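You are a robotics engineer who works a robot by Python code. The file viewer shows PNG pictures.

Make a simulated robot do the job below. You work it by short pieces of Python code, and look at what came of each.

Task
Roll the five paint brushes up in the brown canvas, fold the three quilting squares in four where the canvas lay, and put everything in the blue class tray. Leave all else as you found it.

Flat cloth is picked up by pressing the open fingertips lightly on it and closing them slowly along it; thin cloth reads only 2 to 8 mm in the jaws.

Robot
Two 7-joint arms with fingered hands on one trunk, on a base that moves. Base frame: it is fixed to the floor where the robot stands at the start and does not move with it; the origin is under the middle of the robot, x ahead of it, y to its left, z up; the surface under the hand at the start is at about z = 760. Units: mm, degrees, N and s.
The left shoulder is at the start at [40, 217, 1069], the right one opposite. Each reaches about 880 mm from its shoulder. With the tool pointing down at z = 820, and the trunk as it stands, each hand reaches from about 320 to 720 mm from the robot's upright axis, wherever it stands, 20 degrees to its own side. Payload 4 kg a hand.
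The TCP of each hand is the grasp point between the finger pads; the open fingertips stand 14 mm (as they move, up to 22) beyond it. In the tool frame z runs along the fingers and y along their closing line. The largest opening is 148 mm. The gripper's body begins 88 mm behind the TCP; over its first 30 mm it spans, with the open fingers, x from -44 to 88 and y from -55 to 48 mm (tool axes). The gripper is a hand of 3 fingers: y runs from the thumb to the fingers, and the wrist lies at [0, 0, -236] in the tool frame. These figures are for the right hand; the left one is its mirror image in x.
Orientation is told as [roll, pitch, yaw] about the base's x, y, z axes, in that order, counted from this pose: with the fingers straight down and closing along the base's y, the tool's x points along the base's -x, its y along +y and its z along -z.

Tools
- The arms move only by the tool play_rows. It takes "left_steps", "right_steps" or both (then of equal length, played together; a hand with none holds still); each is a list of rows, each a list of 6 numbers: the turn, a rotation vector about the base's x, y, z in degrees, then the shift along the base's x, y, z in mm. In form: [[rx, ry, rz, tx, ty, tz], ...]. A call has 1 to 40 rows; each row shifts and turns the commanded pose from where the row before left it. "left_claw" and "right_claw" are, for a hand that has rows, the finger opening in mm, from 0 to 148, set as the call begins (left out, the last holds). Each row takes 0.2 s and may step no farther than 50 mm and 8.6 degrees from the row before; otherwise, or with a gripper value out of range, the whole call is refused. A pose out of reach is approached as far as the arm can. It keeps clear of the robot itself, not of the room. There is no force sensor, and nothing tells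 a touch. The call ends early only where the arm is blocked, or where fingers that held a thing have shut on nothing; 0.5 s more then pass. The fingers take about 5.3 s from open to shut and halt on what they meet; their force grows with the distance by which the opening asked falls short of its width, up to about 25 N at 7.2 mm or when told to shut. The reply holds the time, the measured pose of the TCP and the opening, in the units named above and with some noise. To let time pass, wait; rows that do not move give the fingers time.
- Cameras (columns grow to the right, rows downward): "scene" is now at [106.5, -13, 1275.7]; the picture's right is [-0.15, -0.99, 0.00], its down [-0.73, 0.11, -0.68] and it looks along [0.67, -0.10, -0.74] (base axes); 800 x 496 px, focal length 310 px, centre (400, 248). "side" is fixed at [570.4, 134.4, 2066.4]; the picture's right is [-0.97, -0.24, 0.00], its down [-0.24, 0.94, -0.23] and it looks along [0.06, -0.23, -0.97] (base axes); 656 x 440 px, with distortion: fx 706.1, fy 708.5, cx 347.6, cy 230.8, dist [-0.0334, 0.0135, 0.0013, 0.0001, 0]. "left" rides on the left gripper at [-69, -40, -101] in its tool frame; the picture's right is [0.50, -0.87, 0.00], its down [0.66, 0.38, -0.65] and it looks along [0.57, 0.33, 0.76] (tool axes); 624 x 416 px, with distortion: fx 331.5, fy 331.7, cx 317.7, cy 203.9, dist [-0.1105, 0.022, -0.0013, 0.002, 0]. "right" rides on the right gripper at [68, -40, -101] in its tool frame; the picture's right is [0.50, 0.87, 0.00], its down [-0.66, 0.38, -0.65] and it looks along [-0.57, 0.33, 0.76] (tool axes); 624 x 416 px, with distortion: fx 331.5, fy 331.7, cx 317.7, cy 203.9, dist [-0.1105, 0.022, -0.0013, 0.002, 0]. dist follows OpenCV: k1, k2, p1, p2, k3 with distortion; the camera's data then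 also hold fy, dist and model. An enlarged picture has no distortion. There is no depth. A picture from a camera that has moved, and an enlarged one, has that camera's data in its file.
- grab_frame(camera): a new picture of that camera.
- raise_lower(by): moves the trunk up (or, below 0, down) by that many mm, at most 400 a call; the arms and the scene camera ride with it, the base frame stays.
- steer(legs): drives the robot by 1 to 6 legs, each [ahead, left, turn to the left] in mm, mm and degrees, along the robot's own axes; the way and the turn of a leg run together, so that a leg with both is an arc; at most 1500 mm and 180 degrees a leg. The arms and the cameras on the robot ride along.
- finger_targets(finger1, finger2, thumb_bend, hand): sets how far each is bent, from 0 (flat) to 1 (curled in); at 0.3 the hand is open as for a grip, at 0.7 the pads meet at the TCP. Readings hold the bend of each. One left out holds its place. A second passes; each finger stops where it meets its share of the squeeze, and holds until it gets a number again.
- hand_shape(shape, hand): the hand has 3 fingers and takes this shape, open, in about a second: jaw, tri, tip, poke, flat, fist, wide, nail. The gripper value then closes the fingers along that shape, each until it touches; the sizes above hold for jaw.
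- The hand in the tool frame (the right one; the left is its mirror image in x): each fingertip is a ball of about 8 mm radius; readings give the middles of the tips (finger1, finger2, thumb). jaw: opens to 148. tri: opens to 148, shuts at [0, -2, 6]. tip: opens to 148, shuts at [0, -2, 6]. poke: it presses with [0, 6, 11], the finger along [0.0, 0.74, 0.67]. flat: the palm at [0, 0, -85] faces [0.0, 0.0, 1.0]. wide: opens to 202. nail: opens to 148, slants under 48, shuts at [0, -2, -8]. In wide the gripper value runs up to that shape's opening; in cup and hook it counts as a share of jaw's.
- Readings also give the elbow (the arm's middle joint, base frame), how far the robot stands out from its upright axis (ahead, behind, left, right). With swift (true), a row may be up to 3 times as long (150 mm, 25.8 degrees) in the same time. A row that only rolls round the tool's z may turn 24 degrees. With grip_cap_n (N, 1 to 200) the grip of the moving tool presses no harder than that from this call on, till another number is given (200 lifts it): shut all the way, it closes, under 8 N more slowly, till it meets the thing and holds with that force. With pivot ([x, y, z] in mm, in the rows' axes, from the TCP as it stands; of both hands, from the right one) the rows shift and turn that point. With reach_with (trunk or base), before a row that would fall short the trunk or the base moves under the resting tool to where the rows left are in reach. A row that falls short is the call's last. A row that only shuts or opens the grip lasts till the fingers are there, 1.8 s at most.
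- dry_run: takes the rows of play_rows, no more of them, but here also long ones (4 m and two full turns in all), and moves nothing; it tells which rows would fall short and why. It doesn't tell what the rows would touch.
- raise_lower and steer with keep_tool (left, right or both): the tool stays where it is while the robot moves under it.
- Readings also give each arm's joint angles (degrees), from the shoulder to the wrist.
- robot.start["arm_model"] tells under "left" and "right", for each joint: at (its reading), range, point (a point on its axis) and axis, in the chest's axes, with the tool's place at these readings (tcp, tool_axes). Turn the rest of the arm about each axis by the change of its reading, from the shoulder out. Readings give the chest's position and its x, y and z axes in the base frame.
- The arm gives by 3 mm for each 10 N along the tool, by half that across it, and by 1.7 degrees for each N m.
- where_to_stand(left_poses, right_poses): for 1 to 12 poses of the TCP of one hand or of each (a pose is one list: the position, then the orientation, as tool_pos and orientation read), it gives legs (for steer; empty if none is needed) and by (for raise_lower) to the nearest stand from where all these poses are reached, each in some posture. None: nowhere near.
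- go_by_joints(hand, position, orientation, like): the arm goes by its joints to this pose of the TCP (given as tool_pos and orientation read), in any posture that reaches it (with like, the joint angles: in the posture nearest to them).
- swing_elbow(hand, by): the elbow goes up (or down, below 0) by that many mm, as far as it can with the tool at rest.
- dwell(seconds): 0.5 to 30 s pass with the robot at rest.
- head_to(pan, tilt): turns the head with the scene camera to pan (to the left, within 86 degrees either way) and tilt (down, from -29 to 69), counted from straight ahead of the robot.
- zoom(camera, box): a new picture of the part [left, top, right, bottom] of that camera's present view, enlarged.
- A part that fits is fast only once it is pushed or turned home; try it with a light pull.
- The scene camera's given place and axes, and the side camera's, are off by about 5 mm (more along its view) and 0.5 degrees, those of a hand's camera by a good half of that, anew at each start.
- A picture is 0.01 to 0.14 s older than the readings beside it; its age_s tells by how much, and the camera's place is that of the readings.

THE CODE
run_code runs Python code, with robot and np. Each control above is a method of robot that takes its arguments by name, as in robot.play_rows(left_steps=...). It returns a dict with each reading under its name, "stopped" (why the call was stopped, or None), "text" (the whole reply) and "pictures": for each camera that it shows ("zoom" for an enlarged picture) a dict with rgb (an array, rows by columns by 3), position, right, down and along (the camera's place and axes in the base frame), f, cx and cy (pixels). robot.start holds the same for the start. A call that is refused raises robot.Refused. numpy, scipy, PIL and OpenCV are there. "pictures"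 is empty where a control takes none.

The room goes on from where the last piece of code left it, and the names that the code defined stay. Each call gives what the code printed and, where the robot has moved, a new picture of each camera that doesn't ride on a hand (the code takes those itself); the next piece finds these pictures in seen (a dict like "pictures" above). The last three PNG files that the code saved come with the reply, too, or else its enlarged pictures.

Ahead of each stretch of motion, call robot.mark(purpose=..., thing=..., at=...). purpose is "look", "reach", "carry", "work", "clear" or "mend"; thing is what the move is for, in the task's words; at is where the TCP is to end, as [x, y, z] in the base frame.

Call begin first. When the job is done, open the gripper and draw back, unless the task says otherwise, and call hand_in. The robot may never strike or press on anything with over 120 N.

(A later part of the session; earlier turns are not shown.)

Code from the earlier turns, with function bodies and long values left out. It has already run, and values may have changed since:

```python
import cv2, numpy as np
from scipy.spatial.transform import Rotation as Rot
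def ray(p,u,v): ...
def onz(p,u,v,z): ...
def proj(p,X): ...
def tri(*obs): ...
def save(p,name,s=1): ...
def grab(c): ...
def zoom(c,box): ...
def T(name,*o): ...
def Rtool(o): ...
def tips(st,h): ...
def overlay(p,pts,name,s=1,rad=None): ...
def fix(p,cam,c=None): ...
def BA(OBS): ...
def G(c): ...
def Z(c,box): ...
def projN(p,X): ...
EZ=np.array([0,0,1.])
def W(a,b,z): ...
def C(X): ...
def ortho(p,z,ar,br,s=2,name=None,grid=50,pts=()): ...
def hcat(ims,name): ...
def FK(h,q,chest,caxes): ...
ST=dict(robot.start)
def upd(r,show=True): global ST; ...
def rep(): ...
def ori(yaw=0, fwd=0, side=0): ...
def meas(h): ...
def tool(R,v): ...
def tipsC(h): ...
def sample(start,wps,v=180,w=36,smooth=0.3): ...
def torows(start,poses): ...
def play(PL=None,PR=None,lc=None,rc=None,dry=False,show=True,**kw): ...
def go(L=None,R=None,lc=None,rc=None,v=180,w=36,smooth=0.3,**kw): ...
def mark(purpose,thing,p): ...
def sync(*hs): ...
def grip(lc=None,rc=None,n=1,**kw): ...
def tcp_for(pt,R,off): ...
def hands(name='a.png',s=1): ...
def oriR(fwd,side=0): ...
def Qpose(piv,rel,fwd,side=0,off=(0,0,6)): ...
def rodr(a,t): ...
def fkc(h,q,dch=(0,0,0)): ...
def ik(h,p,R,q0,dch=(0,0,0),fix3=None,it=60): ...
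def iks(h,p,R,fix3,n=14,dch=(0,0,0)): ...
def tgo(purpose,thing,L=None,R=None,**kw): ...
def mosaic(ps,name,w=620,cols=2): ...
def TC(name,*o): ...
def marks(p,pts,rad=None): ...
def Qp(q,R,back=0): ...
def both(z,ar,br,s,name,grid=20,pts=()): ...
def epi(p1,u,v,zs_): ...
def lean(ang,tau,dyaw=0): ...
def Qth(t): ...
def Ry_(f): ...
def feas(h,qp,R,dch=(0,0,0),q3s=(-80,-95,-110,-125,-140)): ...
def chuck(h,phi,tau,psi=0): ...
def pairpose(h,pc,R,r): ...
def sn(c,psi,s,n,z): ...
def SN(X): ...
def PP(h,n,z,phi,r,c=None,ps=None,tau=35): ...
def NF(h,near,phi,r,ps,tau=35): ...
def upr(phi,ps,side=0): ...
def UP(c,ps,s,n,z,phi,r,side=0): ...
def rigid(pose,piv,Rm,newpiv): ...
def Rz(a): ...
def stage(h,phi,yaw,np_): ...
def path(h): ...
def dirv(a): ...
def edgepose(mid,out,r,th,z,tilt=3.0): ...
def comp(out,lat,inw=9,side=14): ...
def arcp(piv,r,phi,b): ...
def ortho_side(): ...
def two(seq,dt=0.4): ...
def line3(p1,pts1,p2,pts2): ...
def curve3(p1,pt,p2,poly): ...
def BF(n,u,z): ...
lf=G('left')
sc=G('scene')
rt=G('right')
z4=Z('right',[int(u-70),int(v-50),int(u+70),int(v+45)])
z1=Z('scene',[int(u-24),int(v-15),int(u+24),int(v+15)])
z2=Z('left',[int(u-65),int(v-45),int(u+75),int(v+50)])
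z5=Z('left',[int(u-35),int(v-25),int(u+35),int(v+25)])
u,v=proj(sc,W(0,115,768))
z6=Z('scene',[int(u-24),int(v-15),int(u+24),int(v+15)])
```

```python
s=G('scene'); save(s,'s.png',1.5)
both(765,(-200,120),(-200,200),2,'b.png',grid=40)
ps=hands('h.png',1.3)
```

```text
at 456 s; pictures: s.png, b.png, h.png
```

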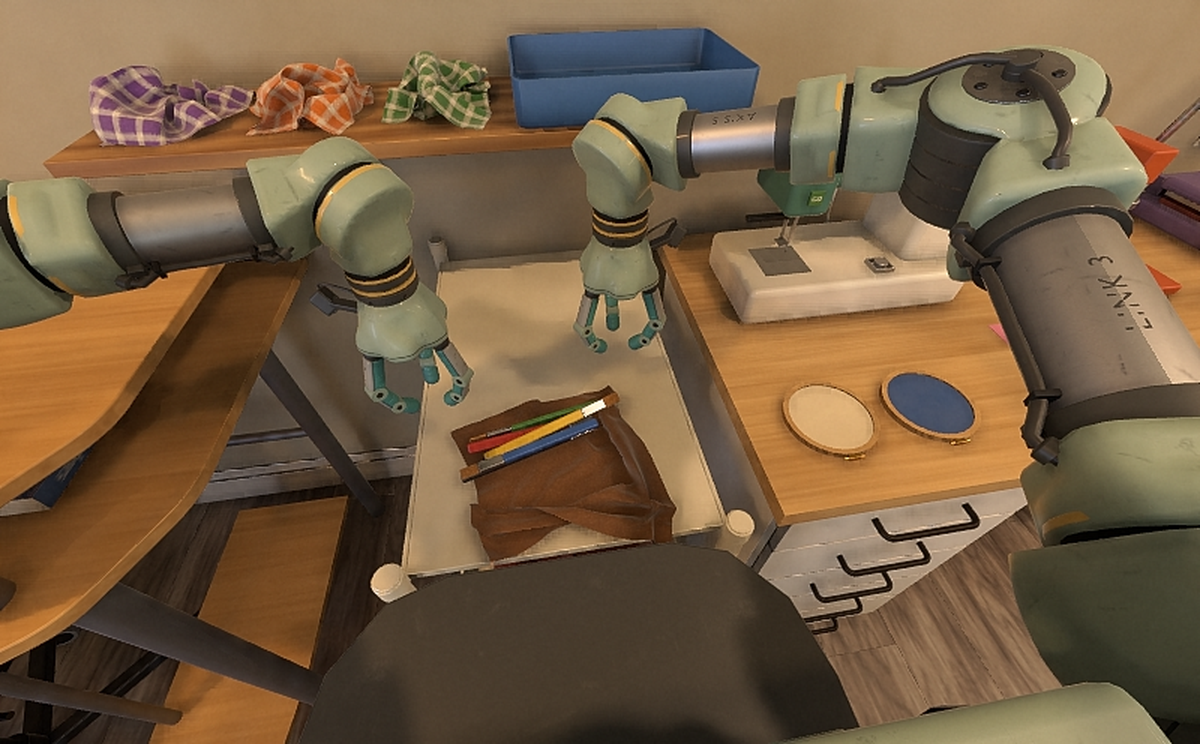

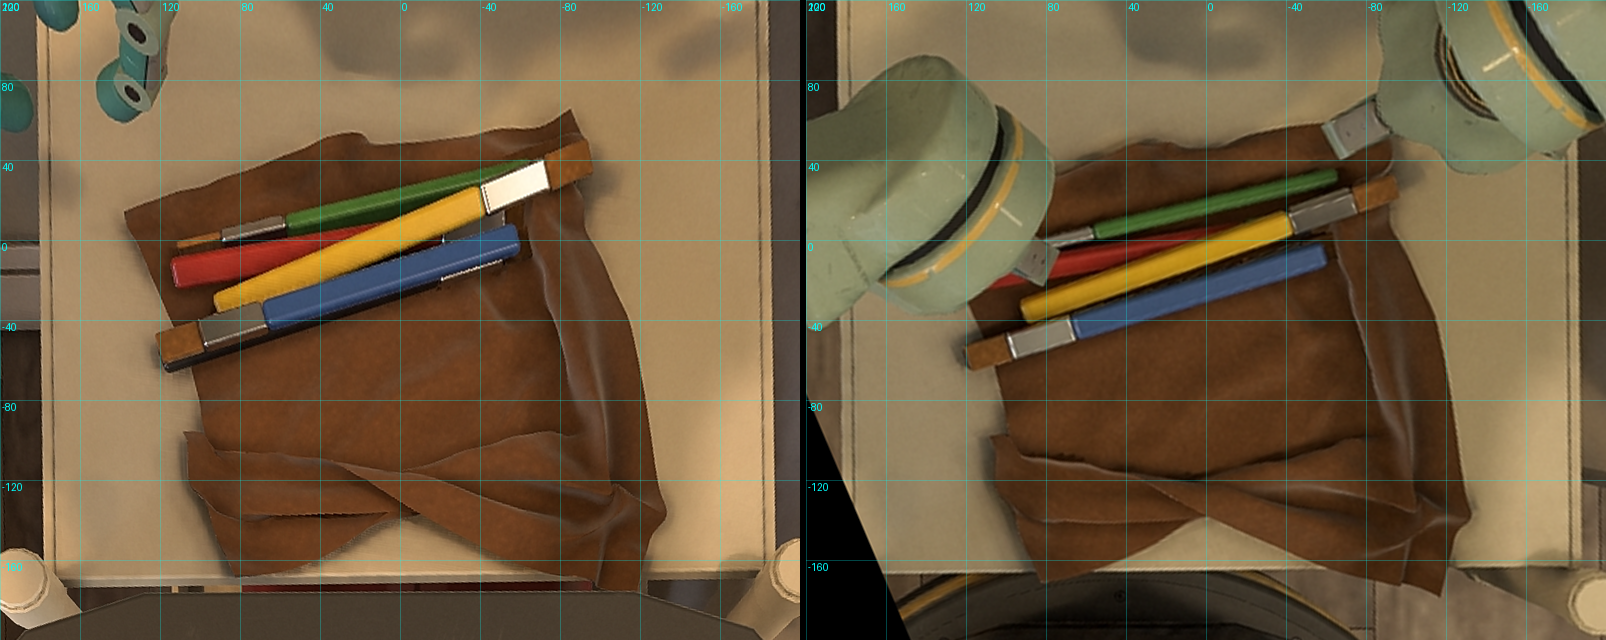

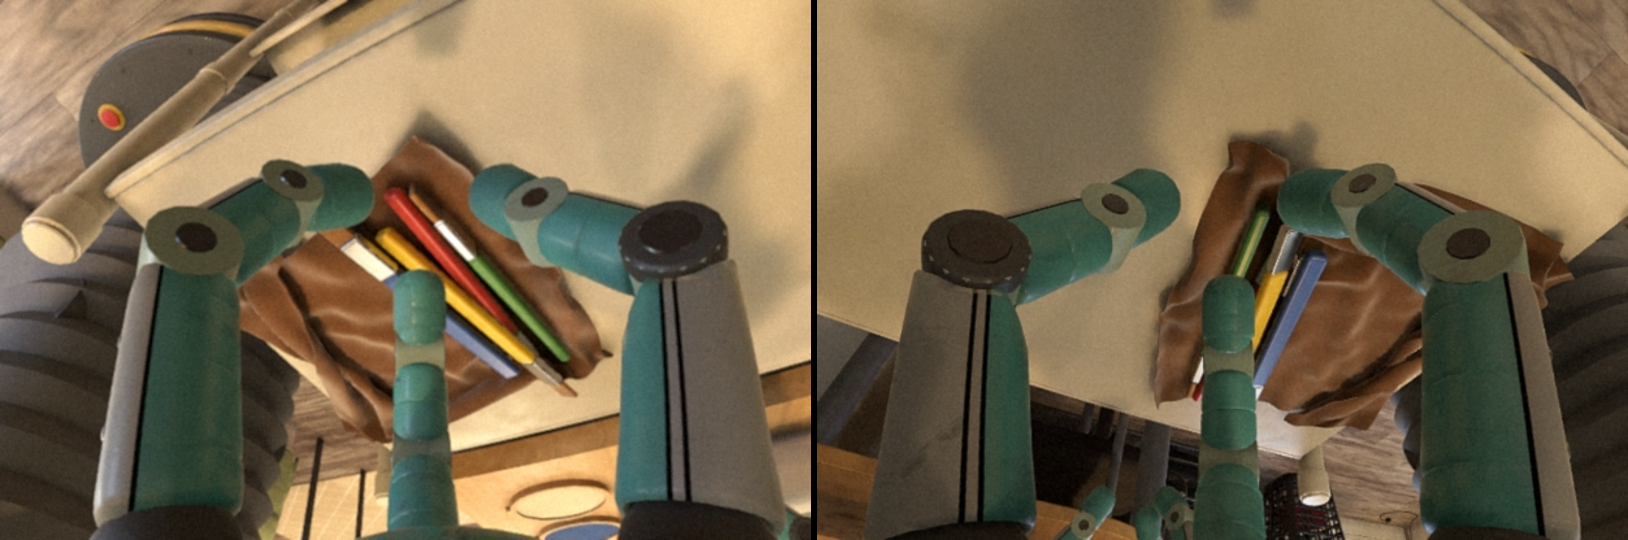

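```python
print({k:ST[k] for k in ST if 'stand' in k or 'out' in k})
def zb(cam,P,half):
    p=G(cam); u,v=proj(p,W(*[float(x) for x in P])); H,Wd=p['rgb'].shape[:2]
    hw=half; hh=half*H/Wd
    u=min(max(u,hw),Wd-hw); v=min(max(v,hh),H-hh)
    return Z(cam,[int(u-hw),int(v-hh),int(u+hw),int(v+hh)])
P=(-45,105,772)
y1=zb('scene',P,66); y2=zb('left',P,70); y3=zb('side',P,55); y4=zb('right',(-10,-50,772),70)
print(mosaic([y1,y2,y3,y4],'m.png'))
```

```text
{'stands out': [620.0, 280.0, 460.0, 390.0], "left joints allow a turn about the tool's z of": [220.0, -160.0], "right joints allow a turn about the tool's z of": [140.0, -200.0]}
(800, 496)
at 456 s; pictures: m.png
```

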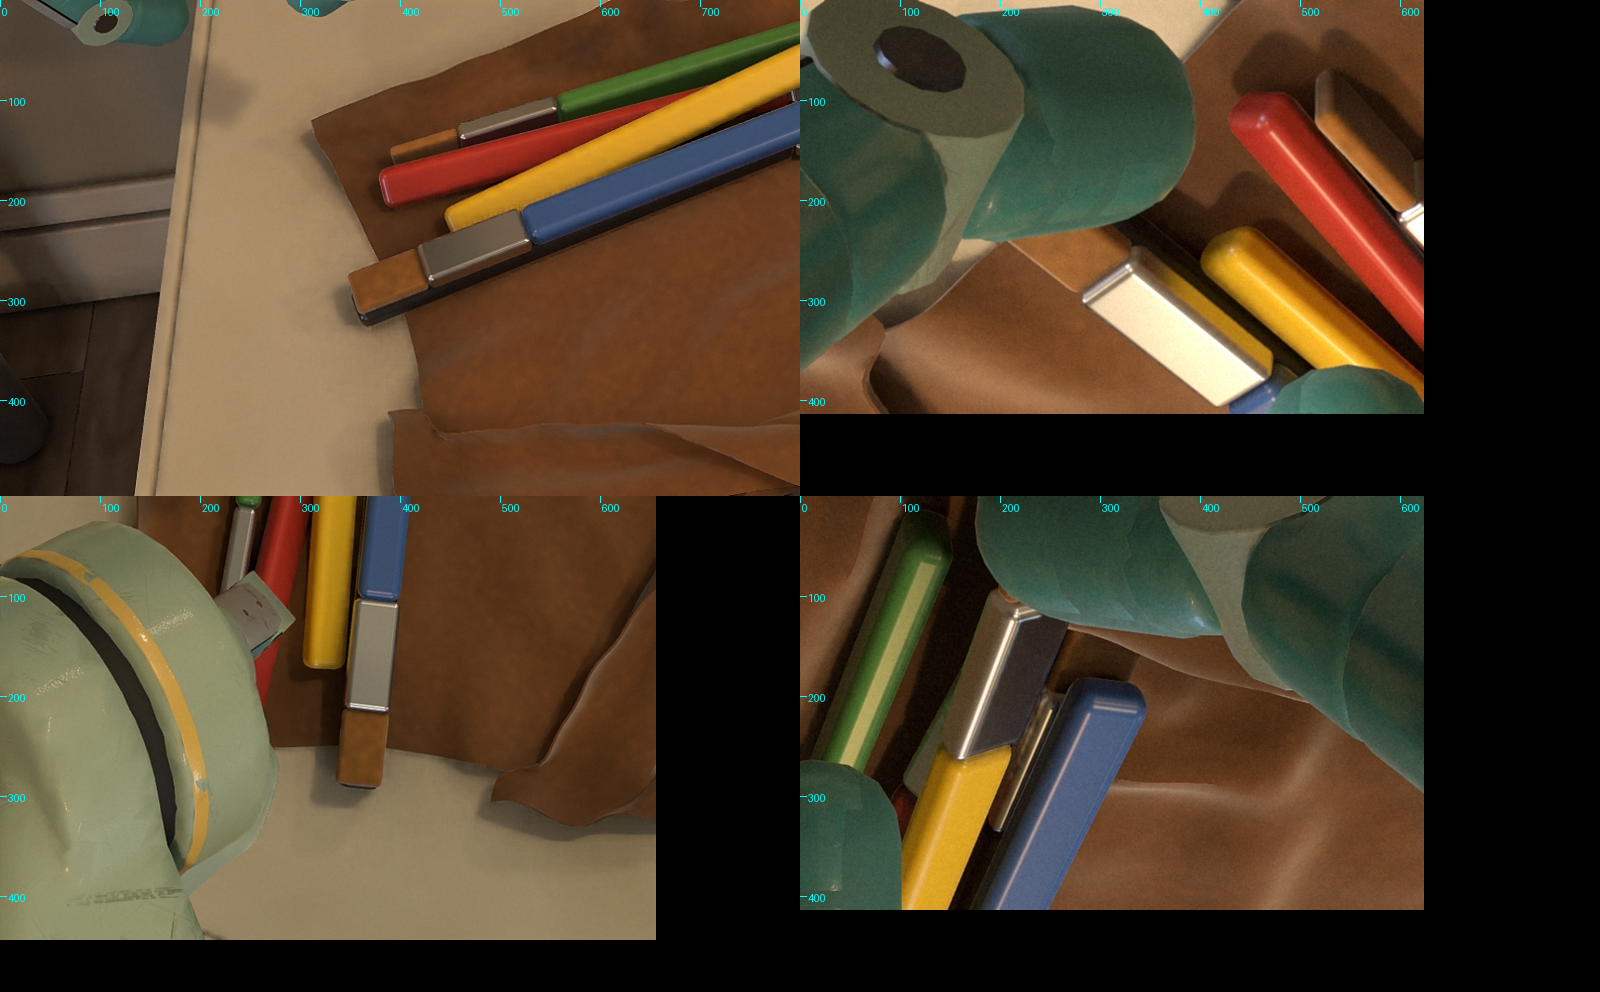

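```python
f1=TC('ferr L far',(y1,419,250),(y2,337,259),(y3,349,210))
f2=TC('ferr L near',(y1,430,281),(y2,287,300),(y3,388,213))
f3=TC('ferr R far',(y1,520,211),(y2,471,376),(y3,358,105))
f4=TC('ferr R near',(y1,529,240),(y2,422,402),(y3,397,107))
for nm,uv in dict(bl_far=(349,275),bl_near=(360,309),blk=(366,324)).items(): print(nm,C(onz(y1,*uv,779 if nm!='blk' else 766)))
print('blue R end',C(onz(y4,312,199,779)))
print('yellow L end',TC('y',(y1,449,213),(y2,428,245)), 'red',TC('r',(y1,385,185),(y2,455,113)))
TC('FR corner',(z4,376/1.6,135/1.6),(z1,597/1.2,194/1.2),(z5,720/1.4,297/1.4))
TC('FL corner',(z2,437/1.6,120/1.6),(z6,277/1.2,238/1.2))
print(C(onz(y1,380,262,763)),C(onz(y1,405,318,763)))
```

```text
ferr L far [-47.3  98.6 774.4] [0.4, 1.7, 1.3]
ferr L near [-58.8  95.  774.5] [0.6, 1.6, 1.1]
ferr R far [-38.2  68.3 775.9] [0.8, 1.6, 1.7]
ferr R near [-49.2  65.1 775.1] [0.3, 1.2, 0.9]
bl_far [-56.5 118.6 779. ]
bl_near [-68.7 114.7 779. ]
blk [-66.2 115.8 766. ]
blue R end [ -4.8 -56.2 779. ]
y [-33.1  90.9 770.5] [0.2, 0.2]
r [-18.3 111.2 769.5] [0.4, 0.4]
yellow L end [-33.1  90.9 770.5] red [-18.3 111.2 769.5]
FR corner [ 66.1 -84.7 766.6] [1.2, 1.9, 1.3]
FL corner [  7.  135.8 773.4] [0.7, 0.7]
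[-42.9 113.3 763. ] [-64.1 104.8 763. ]
at 456 s; pictures: none, as the robot has not moved
```

```python
def tipsT(h,op):
    r=8+op/2; s=1 if h=='right' else -1
    return np.array([[s*0.866*r,0.5*r,6],[-s*0.866*r,0.5*r,6],[0,-r,6]])
def lowpose(h,R,op,p):
    T=np.array([tool(R,t) for t in tipsT(h,op)]); k=T[:,2].argmin()
    return (np.array(p,float)-T[k],R)
print(tipsC('left'),ST['left_fingertips'],ST['right_fingertips'])
RL,u=lean(107,26,-120); RR=Rot.from_rotvec(np.cross(EZ,dirv(270))*np.radians(18))*ori(90)
e0=np.array([-60,119.,0]); ax=np.array([0.295,-0.955,0])
pl=lambda s,z: lowpose('left',RL,35,e0+ax*s+[1,1,z])
pr=lambda z: lowpose('right',RR,6,(-62,0,z))
print(pl(-16,772.6),pr(767.3))
seq=two([(pl(-22,815),pr(815),1.5),(pl(-16,778),pr(776),0.6)])
r=tgo('mend','paint brushes on the brown canvas',**seq,rc=6)
print(tipsC('left'),tipsC('right'))
ps=hands('h.png',1.3); y1=zb('scene',(-45,70,772),90); save(y1,'z.png',1.3)
```

```text
[[ -4.1 160.4 853.7]
 [ -2.4 116.7 852.5]
 [ 33.8 141.8 853.3]] [[-22.0, 11.4, 4.9], [21.7, 13.3, 6.4], [-0.3, -24.8, 5.3]] [[22.1, 13.1, 5.1], [-21.6, 12.3, 6.4], [0.6, -25.0, 6.8]]
(array([-57.8, 115.9, 789.2]), Rotation.from_matrix(array([[ 0.3, -1. , -0.1],
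                            [ 0.9,  0.2,  0.4],
                            [-0.4, -0.2,  0.9]]))) (array([-56.5,   7.2, 776. ]), Rotation.from_matrix(array([[ 0. , -1. , -0. ],
                            [ 1. ,  0. , -0.3],
                            [ 0.3,  0. ,  1. ]])))
left [-57.8 115.6 793.5] err [-0.  -0.3 -1.1] [ 0.1 -0.2  0.1] grip 34.6 tipz [778.2 793.  794.1] q [  80   50  -91  126 -122   72   45] elb [-185.  477. 1027.]
right [-57.2   8.7 784.6] err [-0.7  1.5 -0.1] [-0.   0.  -0.2] grip 6.6 tipz [776.  782.2 779. ] q [  91   24 -103  113 -114   70   70] elb [ -94. -336. 1072.]
[[-62.6 135.1 778.2]
 [-75.1  95.9 793. ]
 [-33.2 109.3 794.1]] [[-62.3   1.  776. ]
 [-63.1  18.6 782.2]
 [-46.7  10.4 779. ]]
at 459 s; pictures: scene, side, h.png, z.png
```

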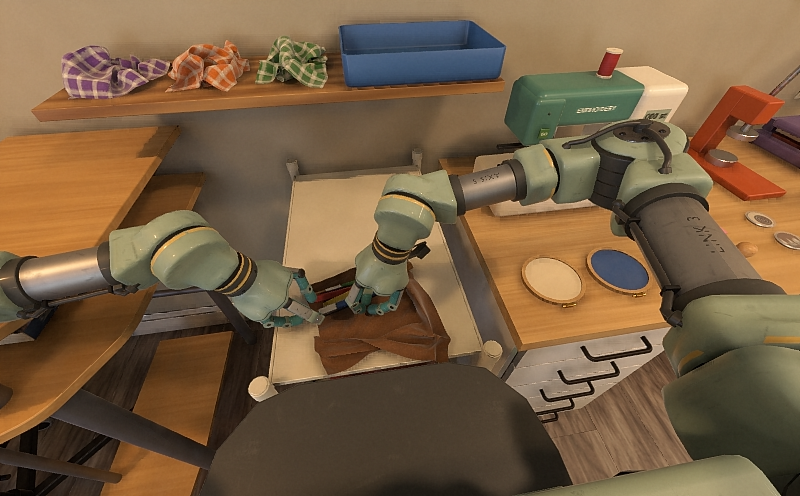

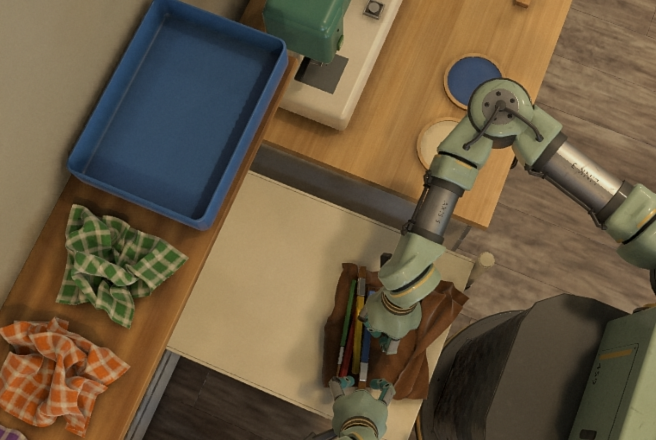

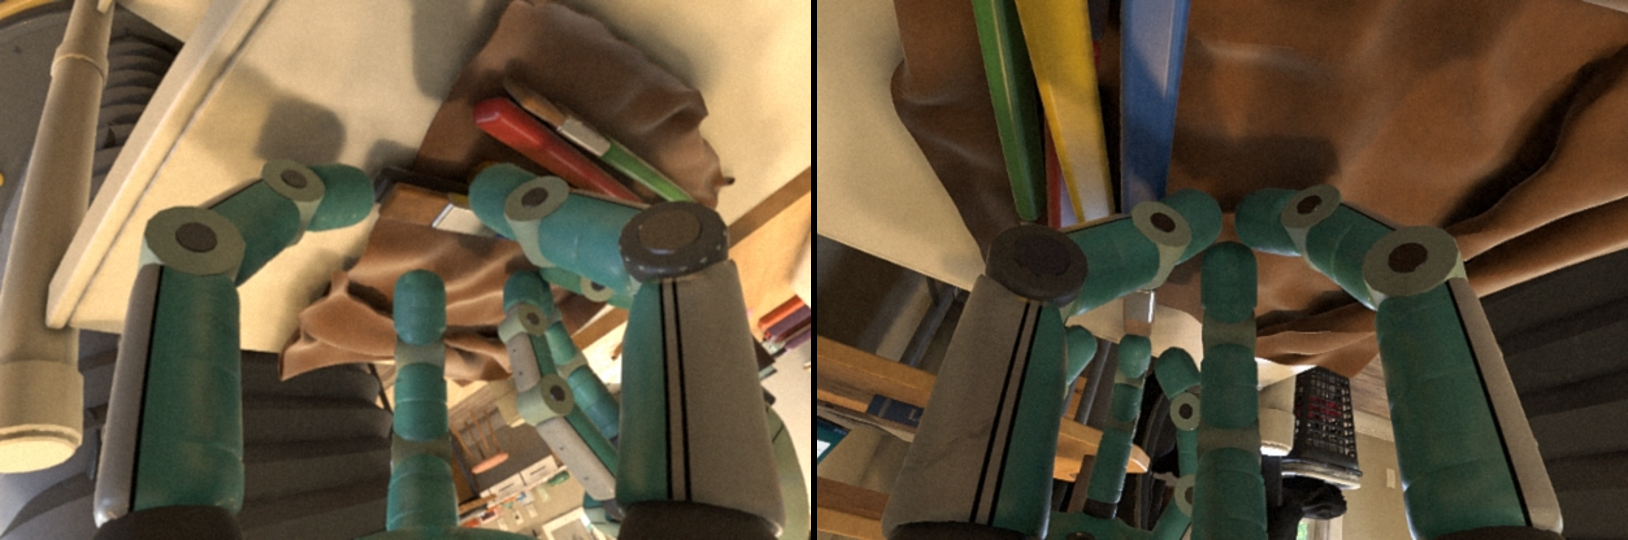

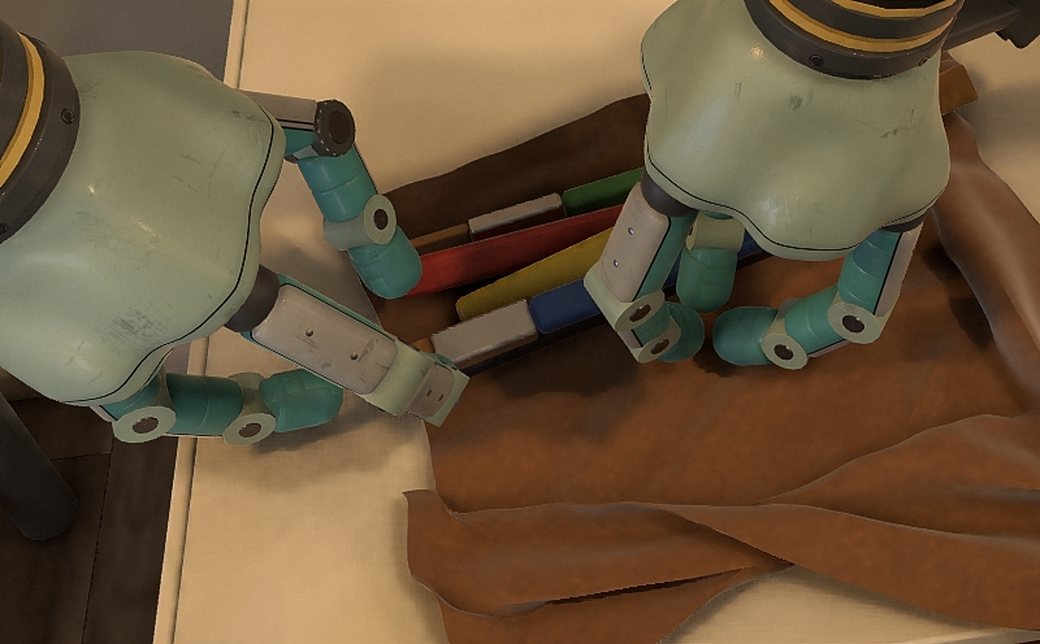

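```python
print(C(onz(ps[0],397/1.3,184/1.3,776)),C(onz(ps[0],371/1.3,221/1.3,776)),C(onz(ps[0],384/1.3,172/1.3,769)))
pl=lambda s,z: lowpose('left',RL,35,e0+ax*s+[-0.5,0.5,z])
pr=lambda z: lowpose('right',RR,6,(-58,-20,z))
seq=two([(pl(-15,773),pr(774),0.4),(pl(-12,772.2),pr(767.3),0.4),(pl(-8,772.2),pr(767.3),0.3),(pl(8,772.2),pr(767.3),0.7)])
r=tgo('mend','paint brushes on the brown canvas',**seq,smooth=0.15)
print(tipsC('left'),tipsC('right'))
ps=hands('h.png',1.3); y1=zb('scene',(-45,40,772),110); save(y1,'z.png',1.3)
```

```text
[-52.1 122.2 776. ] [-67.7 118.5 776. ] [-53.7 123.  769. ]
left [-52.3  92.4 787.7] err [-0.1 -0.1 -1.1] [ 0.1 -0.1  0.2] grip 34.6 tipz [772.5 787.2 788.3] q [  79   46  -91  125 -125   72   47] elb [-168.  457. 1021.]
right [-53.  -11.8 776.7] err [-0.5  1.   0.7] [-0.   0.  -0.2] grip 6.2 tipz [768.4 774.3 771.1] q [  90   27 -104  114 -114   70   68] elb [-100. -354. 1067.]
[[-57.1 111.9 772.5]
 [-69.6  72.7 787.2]
 [-27.7  86.1 788.3]] [[-58.3 -18.6 768.4]
 [-59.   -1.9 774.3]
 [-42.5 -10.1 771.1]]
at 462 s; pictures: scene, side, h.png, z.png
```

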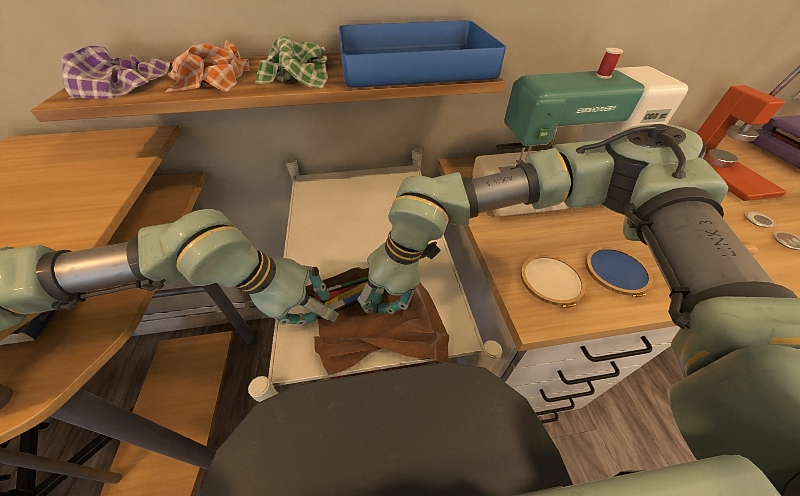

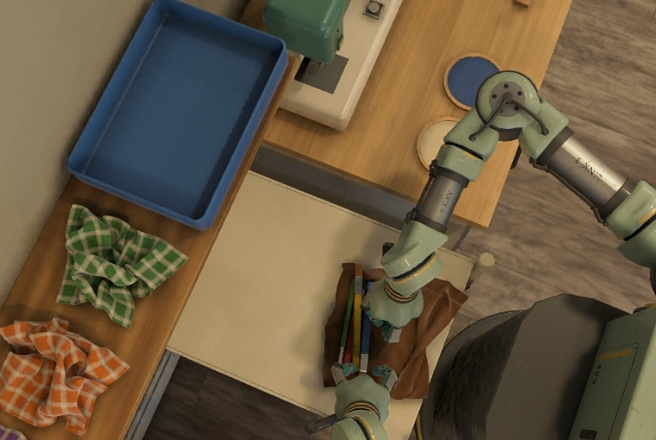

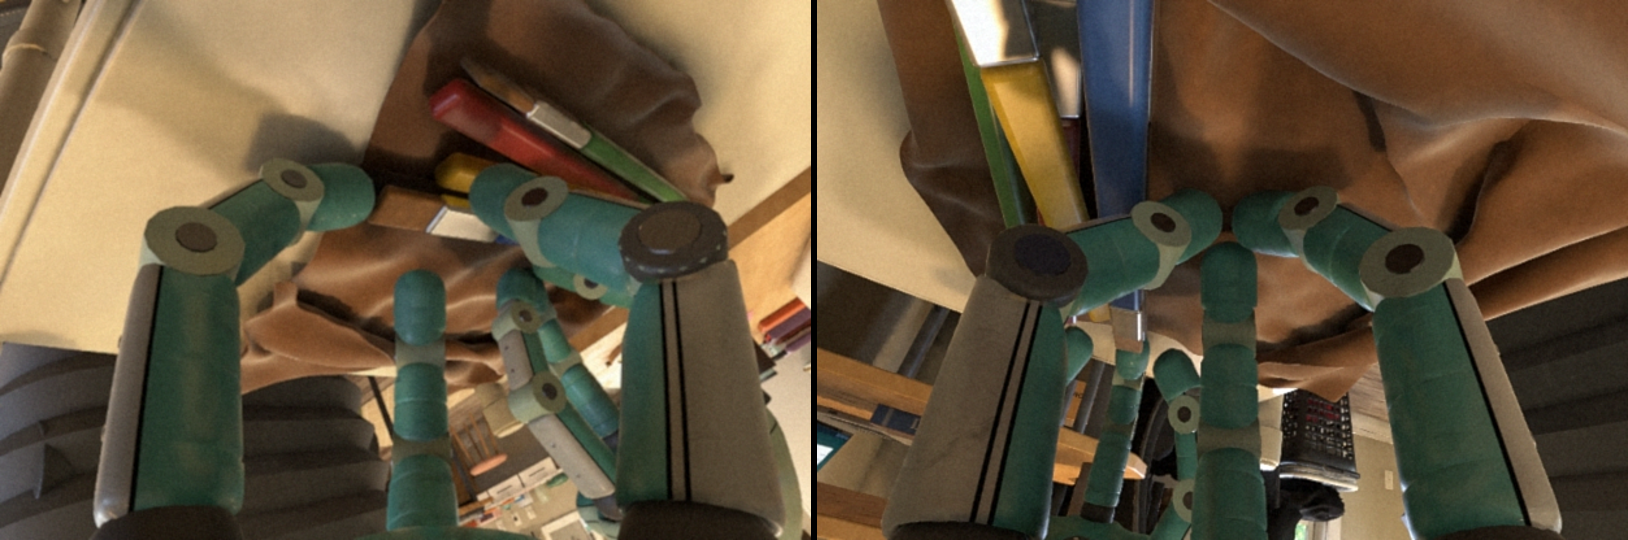

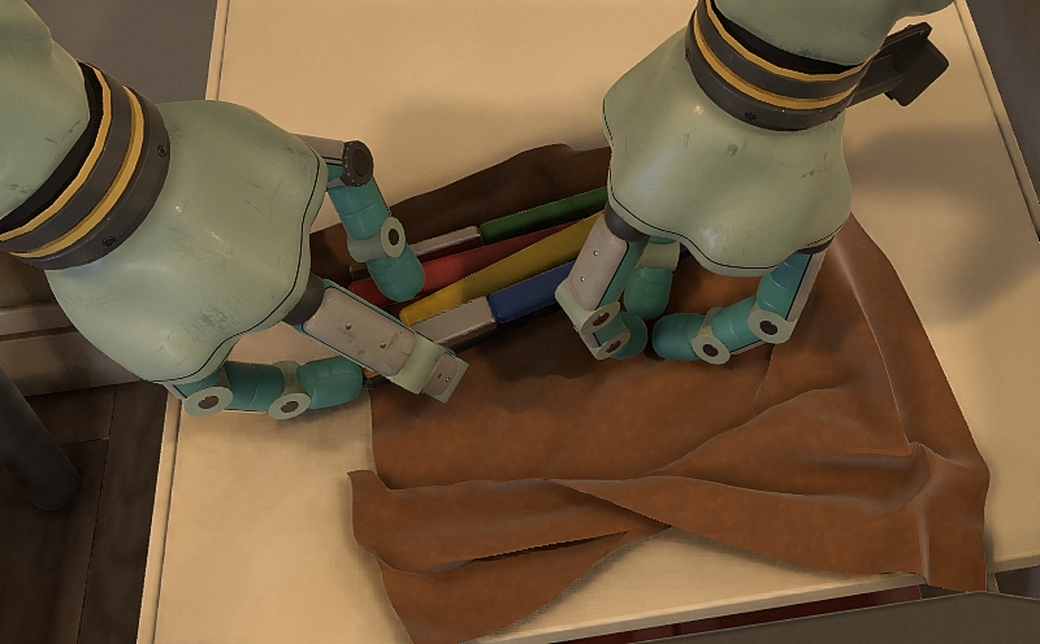

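```python
seq=two([(pl(25,772.2),pr(767.3),0.7)])
r=tgo('mend','paint brushes on the brown canvas',**seq,smooth=0.15)
RL2,uL=lean(67,14,-120); RR2,uR=lean(-37,14,0)
cL=np.array([1.,124,0]); cR=np.array([56.,-77,0])
seq=two([(pl(14,780),pr(790),0.4),((np.array([-35,125,825.]),RL),(np.array([-30,-30,830.]),RR),0.6),(Qp(cL+uL*14+[0,0,815],RL2),Qp(cR+uR*14+[0,0,820],RR2),1.2)])
r=tgo('reach','far corners of the brown canvas',**seq,lc=34,rc=34)
ps=hands('h.png',1.3); y1=zb('scene',(0,20,772),130); save(y1,'z.png',1.5)
```

```text
left [-47.7  76.  787.9] err [-0.5 -0.2 -0.9] [ 0.1 -0.1  0.1] grip 34.6 tipz [772.7 787.4 788.5] q [  79   43  -91  123 -126   73   49] elb [-156.  443. 1019.]
right [-52.8 -11.8 776.8] err [-0.3  1.   0.8] [-0.   0.  -0.2] grip 6.5 tipz [768.5 774.4 771.2] q [  90   27 -104  114 -114   70   68] elb [-100. -354. 1067.]
left [  6.1 137.3 819.6] err [-0.9 -0.9 -1.2] [-0.3  0.3  0.1] grip 35.8 tipz [808.2 816.5 817.4] q [  93   38  -98  100 -104   89  -20] elb [-134.  419. 1083.]
right [ 67.9 -85.1 826.3] err [-0.5  1.2  0.5] [-0.1 -0.2  0.2] grip 33.4 tipz [823.3 823.  815.1] q [  97   20 -106   73  -94   95   56] elb [ -88. -314. 1108.]
at 466 s; pictures: scene, side, h.png, z.png
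```

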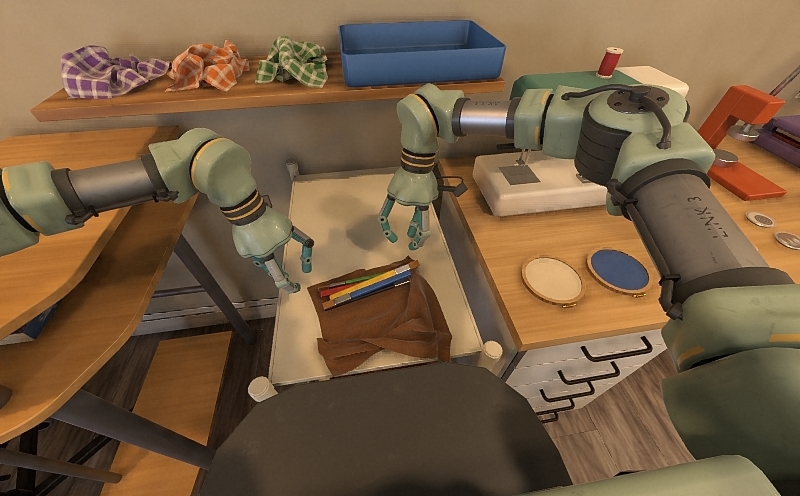

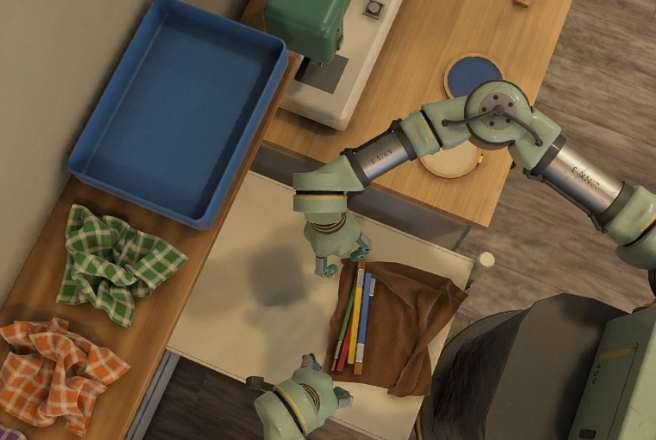

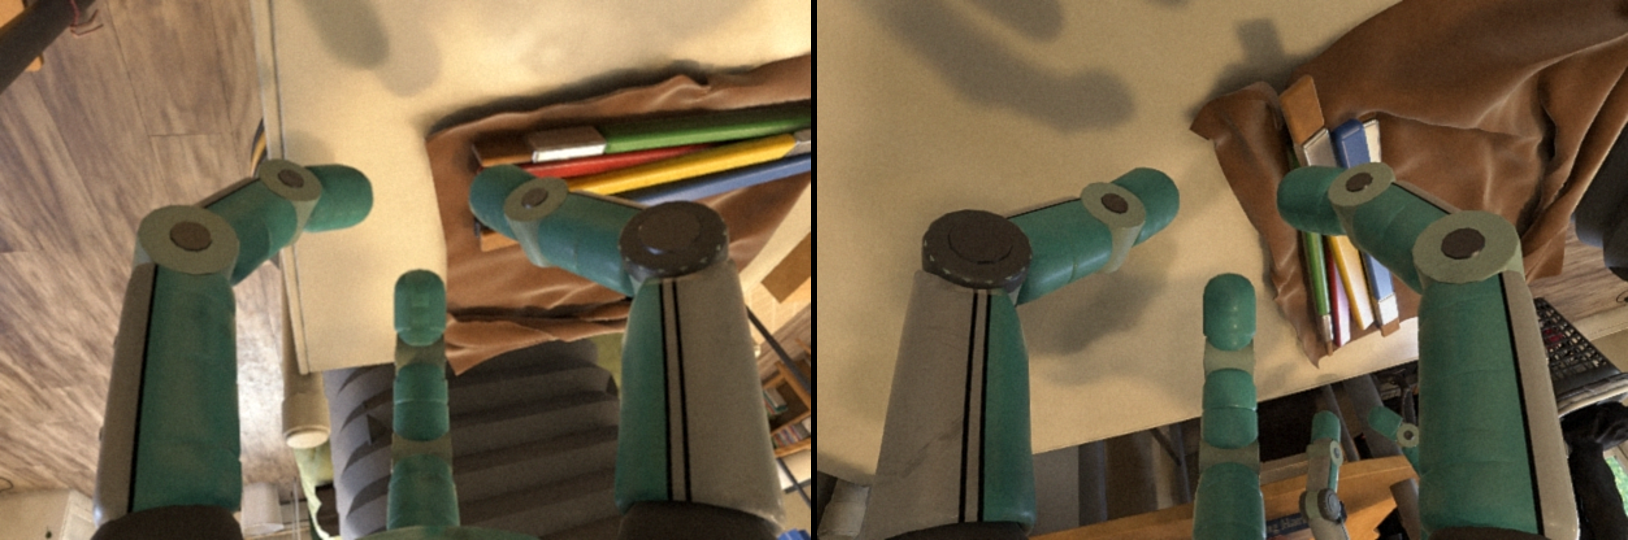

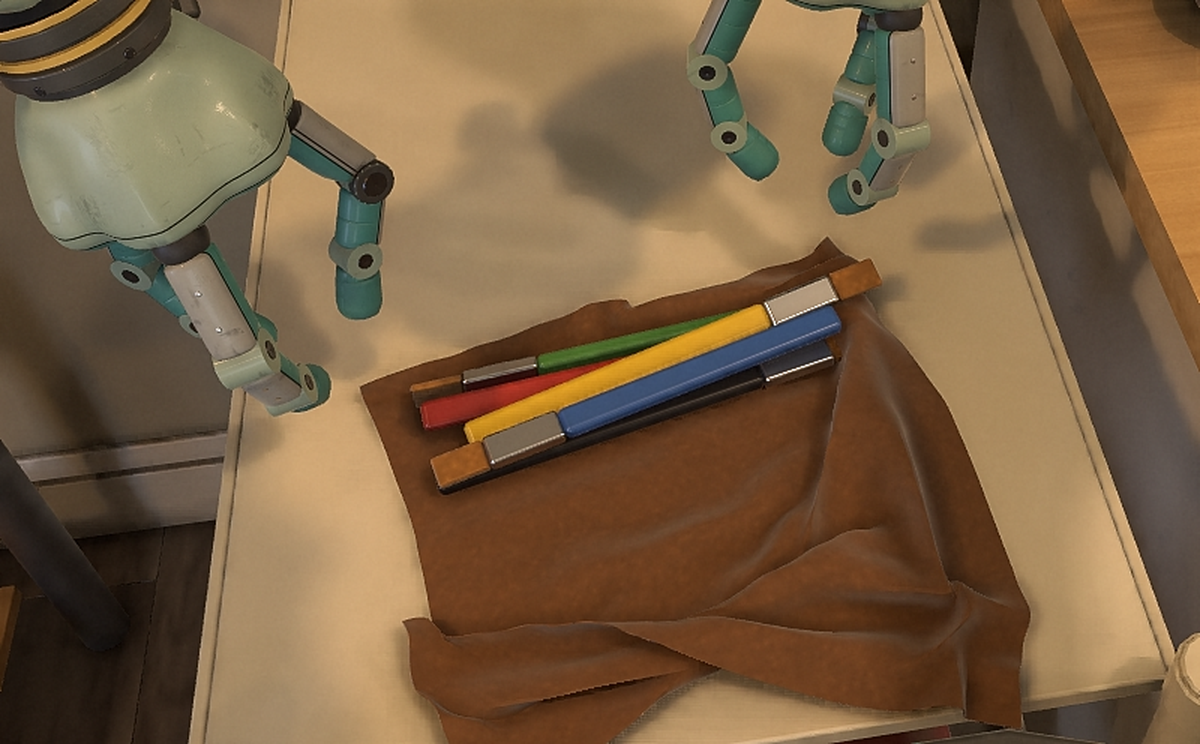

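```python
x1=Z('right',[260,30,480,177]); x2=zb('scene',(35,-80,772),50); x3=Z('left',[300,50,480,170]); x4=zb('scene',(0,120,772),50)
print(mosaic([x1,x2,x3,x4],'m.png'))
x5=zb('side',(35,-80,772),45); x6=zb('side',(0,120,772),45); mosaic([x5,x6],'m2.png')
```

```text
(800, 496)
at 466 s; pictures: m.png, m2.png
```

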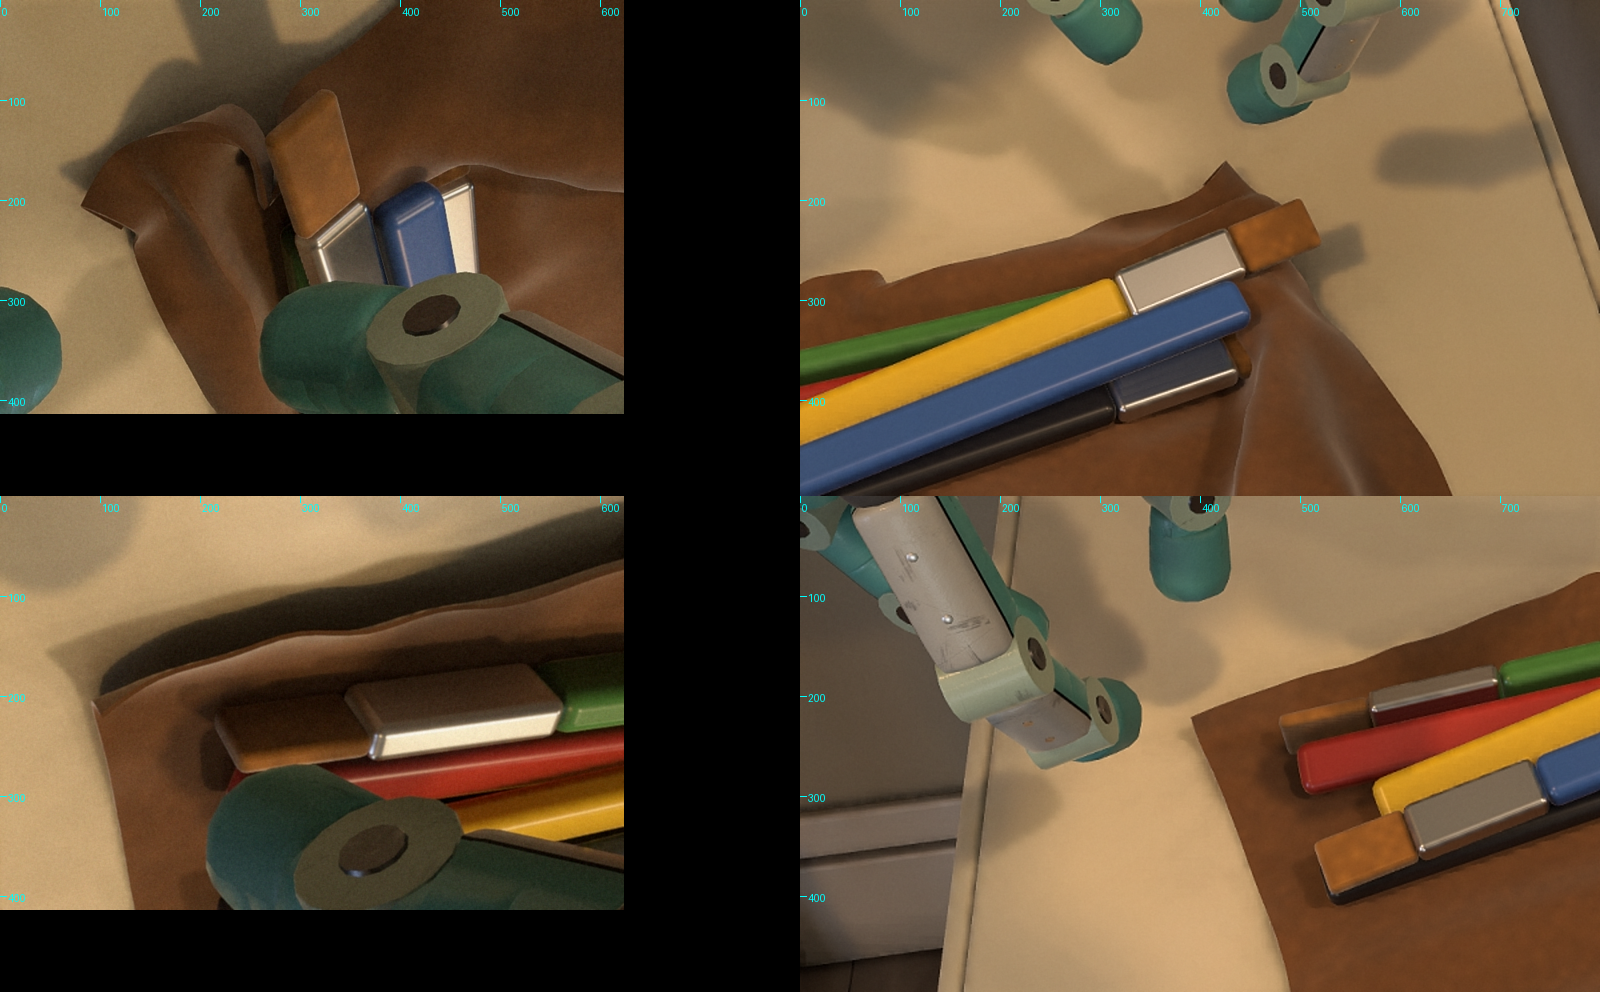

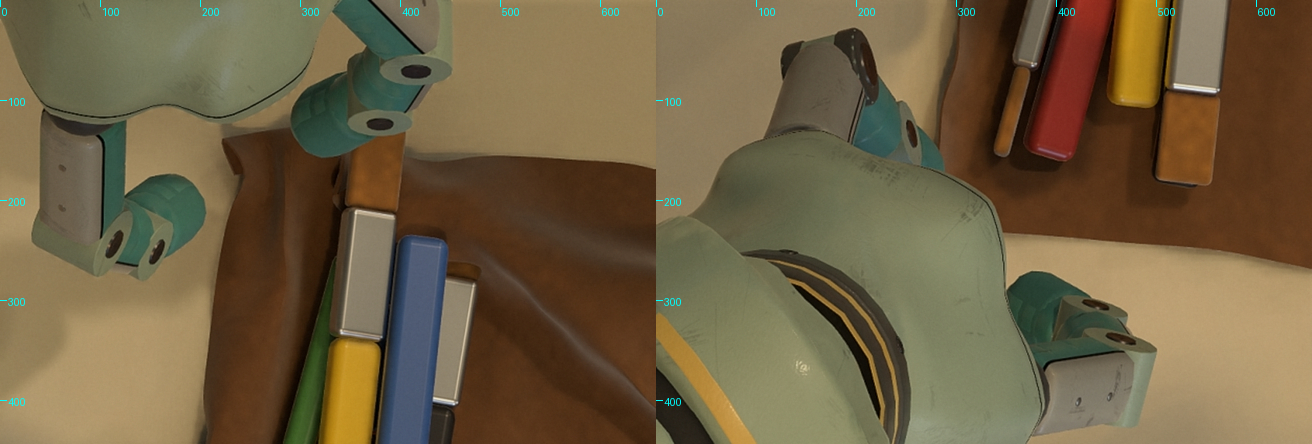

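```python
TC('FR',(x1,81,206),(x2,427,161),(x5,222,139))
TC('FR2',(x1,136,233),(x2,403,188),(x5,243,175))
TC('FL',(x3,92,204),(x4,391,221))
TC('green end top',(x3,243,268),(x4,481,214),(x6,345,154))
TC('yellow tip',(x1,325,90),(x2,520,243))
```

```text
FR [ 70.6 -90.7 766.8] [1.1, 1.0, 0.2]
FR2 [ 61.5 -83.2 767.4] [1.0, 0.9, 0.7]
FL [ 11.  124.4 769.9] [0.1, 0.1]
green end top [  4.1 101.6 777.1] [0.4, 1.0, 1.4]
yellow tip [  28.8 -108.3  777.9] [0.9, 0.9]
at 466 s; pictures: none, as the robot has not moved
```

```python
polyR2=[(427,161),(440,178),(458,196),(475,205),(500,240)]
polyR5=[(222,139),(250,134),(280,129),(300,127)]
for pt in [(92,175),(105,153),(150,130),(190,112),(222,103),(250,120),(264,150)]:
    print(pt,curve3(x1,pt,x2,polyR2),curve3(x1,pt,x5,polyR5))
polyL4=[(391,221),(450,198),(510,176),(560,163),(600,146),(660,132),(720,110),(780,83)]
for pt in [(130,182),(200,158),(290,133),(370,132),(440,112),(530,102)]:
    print(pt,curve3(x3,pt,x4,polyL4))
polyL4b=[(391,221),(410,275),(430,330),(460,400),(480,460)]
for pt in [(102,250),(112,300),(125,370)]:
    print(pt,curve3(x3,pt,x4,polyL4b))
print(tipsC('left'),tipsC('right'))
```

```text
(92, 175) (np.float64(0.3793004838523928), array([ 68. , -93.6, 763.8])) (np.float64(0.049828644012246286), array([ 68. , -93. , 762.8]))
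(105, 153) (np.float64(0.39595991028129046), array([ 64.8, -96.2, 761.8])) (np.float64(0.0010738468886552185), array([ 64.8, -95.6, 760.8]))
(150, 130) (np.float64(0.3186527443263113), array([ 56.4, -99.8, 764. ])) (np.float64(0.17198542505904513), array([  56.5, -100. ,  764.2]))
(190, 112) (np.float64(0.38228700622971723), array([  49.4, -102.7,  766.2])) (np.float64(15.273529683577637), array([  49.5, -102.8,  766.5]))
(222, 103) (np.float64(0.36666264524444886), array([  44. , -103.8,  767.8])) (np.float64(36.4379505458406), array([  44.3, -104.6,  769.2]))
(250, 120) (np.float64(0.40223027228036035), array([  40.6, -102.6,  773.2])) (np.float64(46.85247652714777), array([  41.5, -104.5,  776.8]))
(264, 150) (np.float64(0.3073142471549387), array([  39.9, -100. ,  779. ])) (np.float64(45.519550329816404), array([  41.3, -102.8,  784. ]))
(130, 182) (np.float64(0.096256595387124), array([ 13.9, 118.9, 768.8]))
(200, 158) (np.float64(0.23413174232515846), array([ 17.7, 108.7, 768.5]))
(290, 133) (np.float64(0.1340545706868844), array([ 21.9,  95.5, 768.5]))
(370, 132) (np.float64(0.33059223443055546), array([ 23. ,  83.3, 769.8]))
(440, 112) (np.float64(0.3437018138216651), array([ 26.6,  73.3, 770.2]))
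(530, 102) (np.float64(0.17530414083425414), array([ 28.7,  59. , 770.5]))
(102, 250) (np.float64(0.014532650000579066), array([  3.1, 121.8, 770. ]))
(112, 300) (np.float64(0.007751941927238375), array([ -5.4, 119.1, 771.2]))
(125, 370) (np.float64(0.0722772264467591), array([-19.6, 114.4, 771.5]))
[[ 15.5 158.6 808.2]
 [-19.7 133.8 816.5]
 [ 20.9 116.9 817.4]] [[ 45.  -94.7 823.3]
 [ 70.6 -60.2 823. ]
 [ 85.9 -98.7 815.1]]
at 466 s; pictures: none, as the robot has not moved
```

```python
midL=np.array([0.75+1,97.3+1]); 
pL=lambda z: edgepose(midL,60,26,-60,z,0.5)
RY,_=lean(288,26,0); ey=np.array([28.8,-108.3,0]); ay=np.array([-0.285,0.958,0])
pY=lambda s,z: lowpose('right',RY,34,ey+ay*s+[0.5,-1,z])
seq=two([(pL(800),pY(-20,800),0.8),(pL(783),pY(-15,777),0.5)])
r=tgo('reach','far corners of the brown canvas',**seq,lc=36)
print(tipsC('left'),tipsC('right'))
ps=hands('h.png',1.3)
```

```text
left [  8.2 107.9 788.1] err [-0.  -1.6 -1. ] [-0.4  0.2  0.2] grip 37.4 tipz [782.5 781.7 782.2] q [  95   27 -106  101 -116   91  -13] elb [-102.  358. 1093.]
right [  26.8 -104.6  793.2] err [-0.7  0.2 -0.2] [-0.3  0.1  0.2] grip 33.4 tipz [793.  792.6 777.5] q [ 87  36 -98  91 -92  79  98] elb [-128. -408. 1054.]
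[[ 20.9 130.9 782.5]
 [-17.2 108.5 781.7]
 [ 20.6  84.9 782.2]] [[   2.4  -99.   793. ]
 [  43.2  -85.4  792.6]
 [  32.8 -123.4  777.5]]
at 469 s; pictures: scene, side, h.png
```

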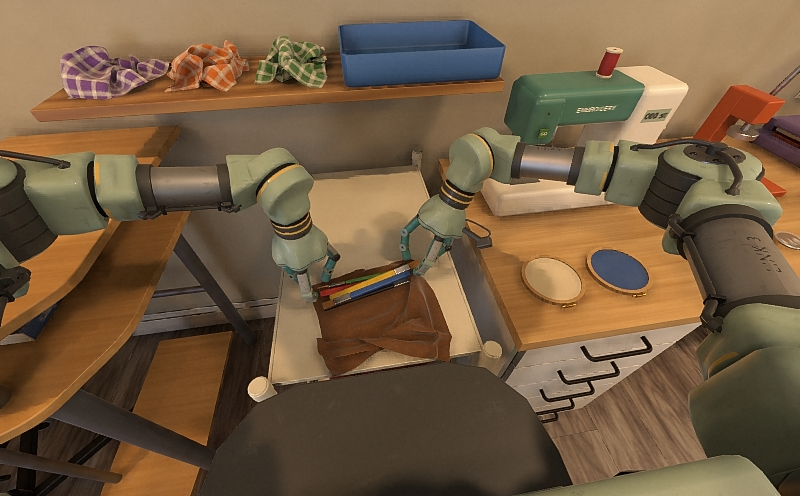

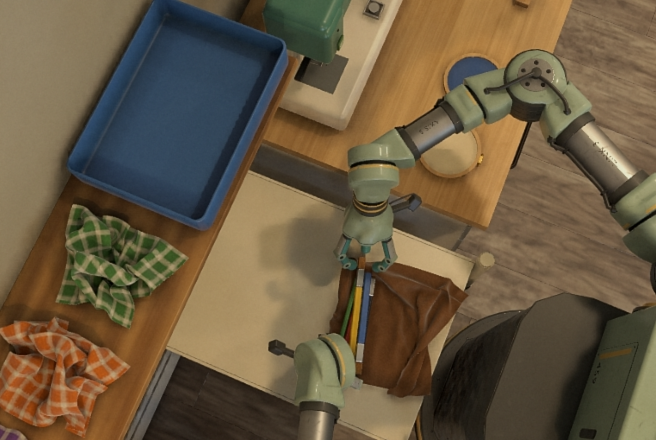

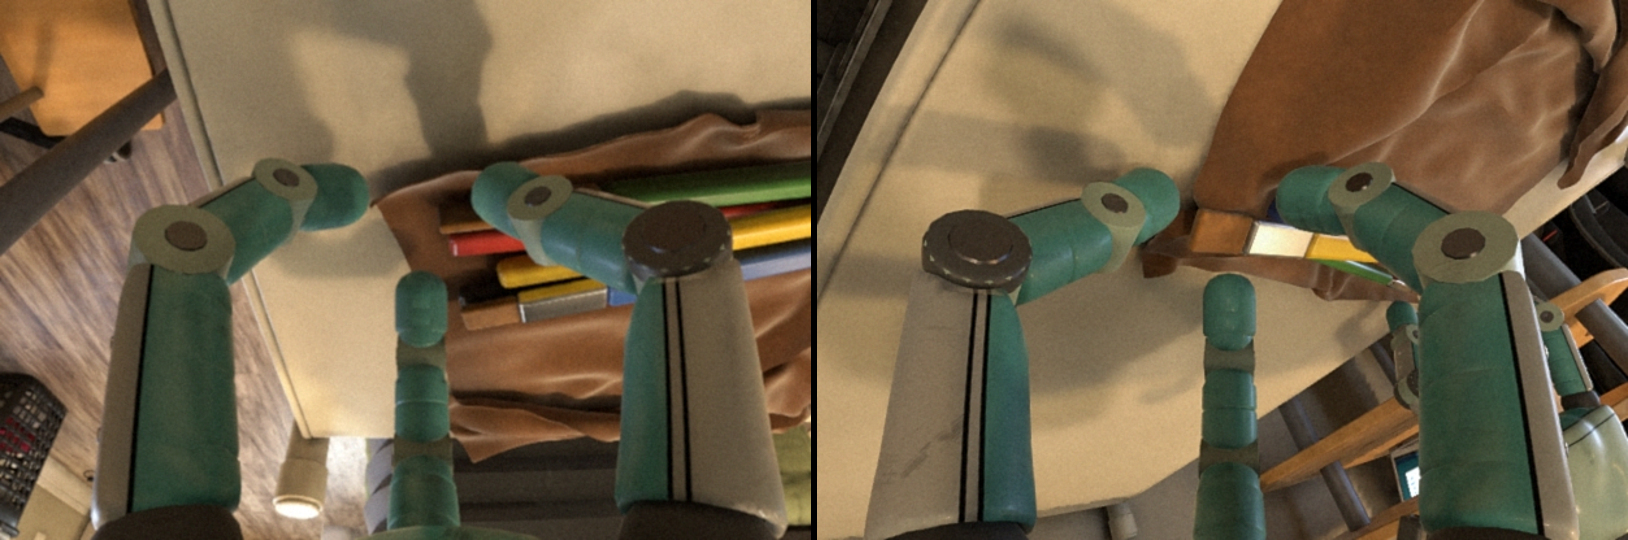

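```python
w1=Z('left',[230,100,470,260]); w2=Z('right',[230,100,470,260]); mosaic([w1,w2],'m.png')
```

```text
at 469 s; pictures: m.png
```

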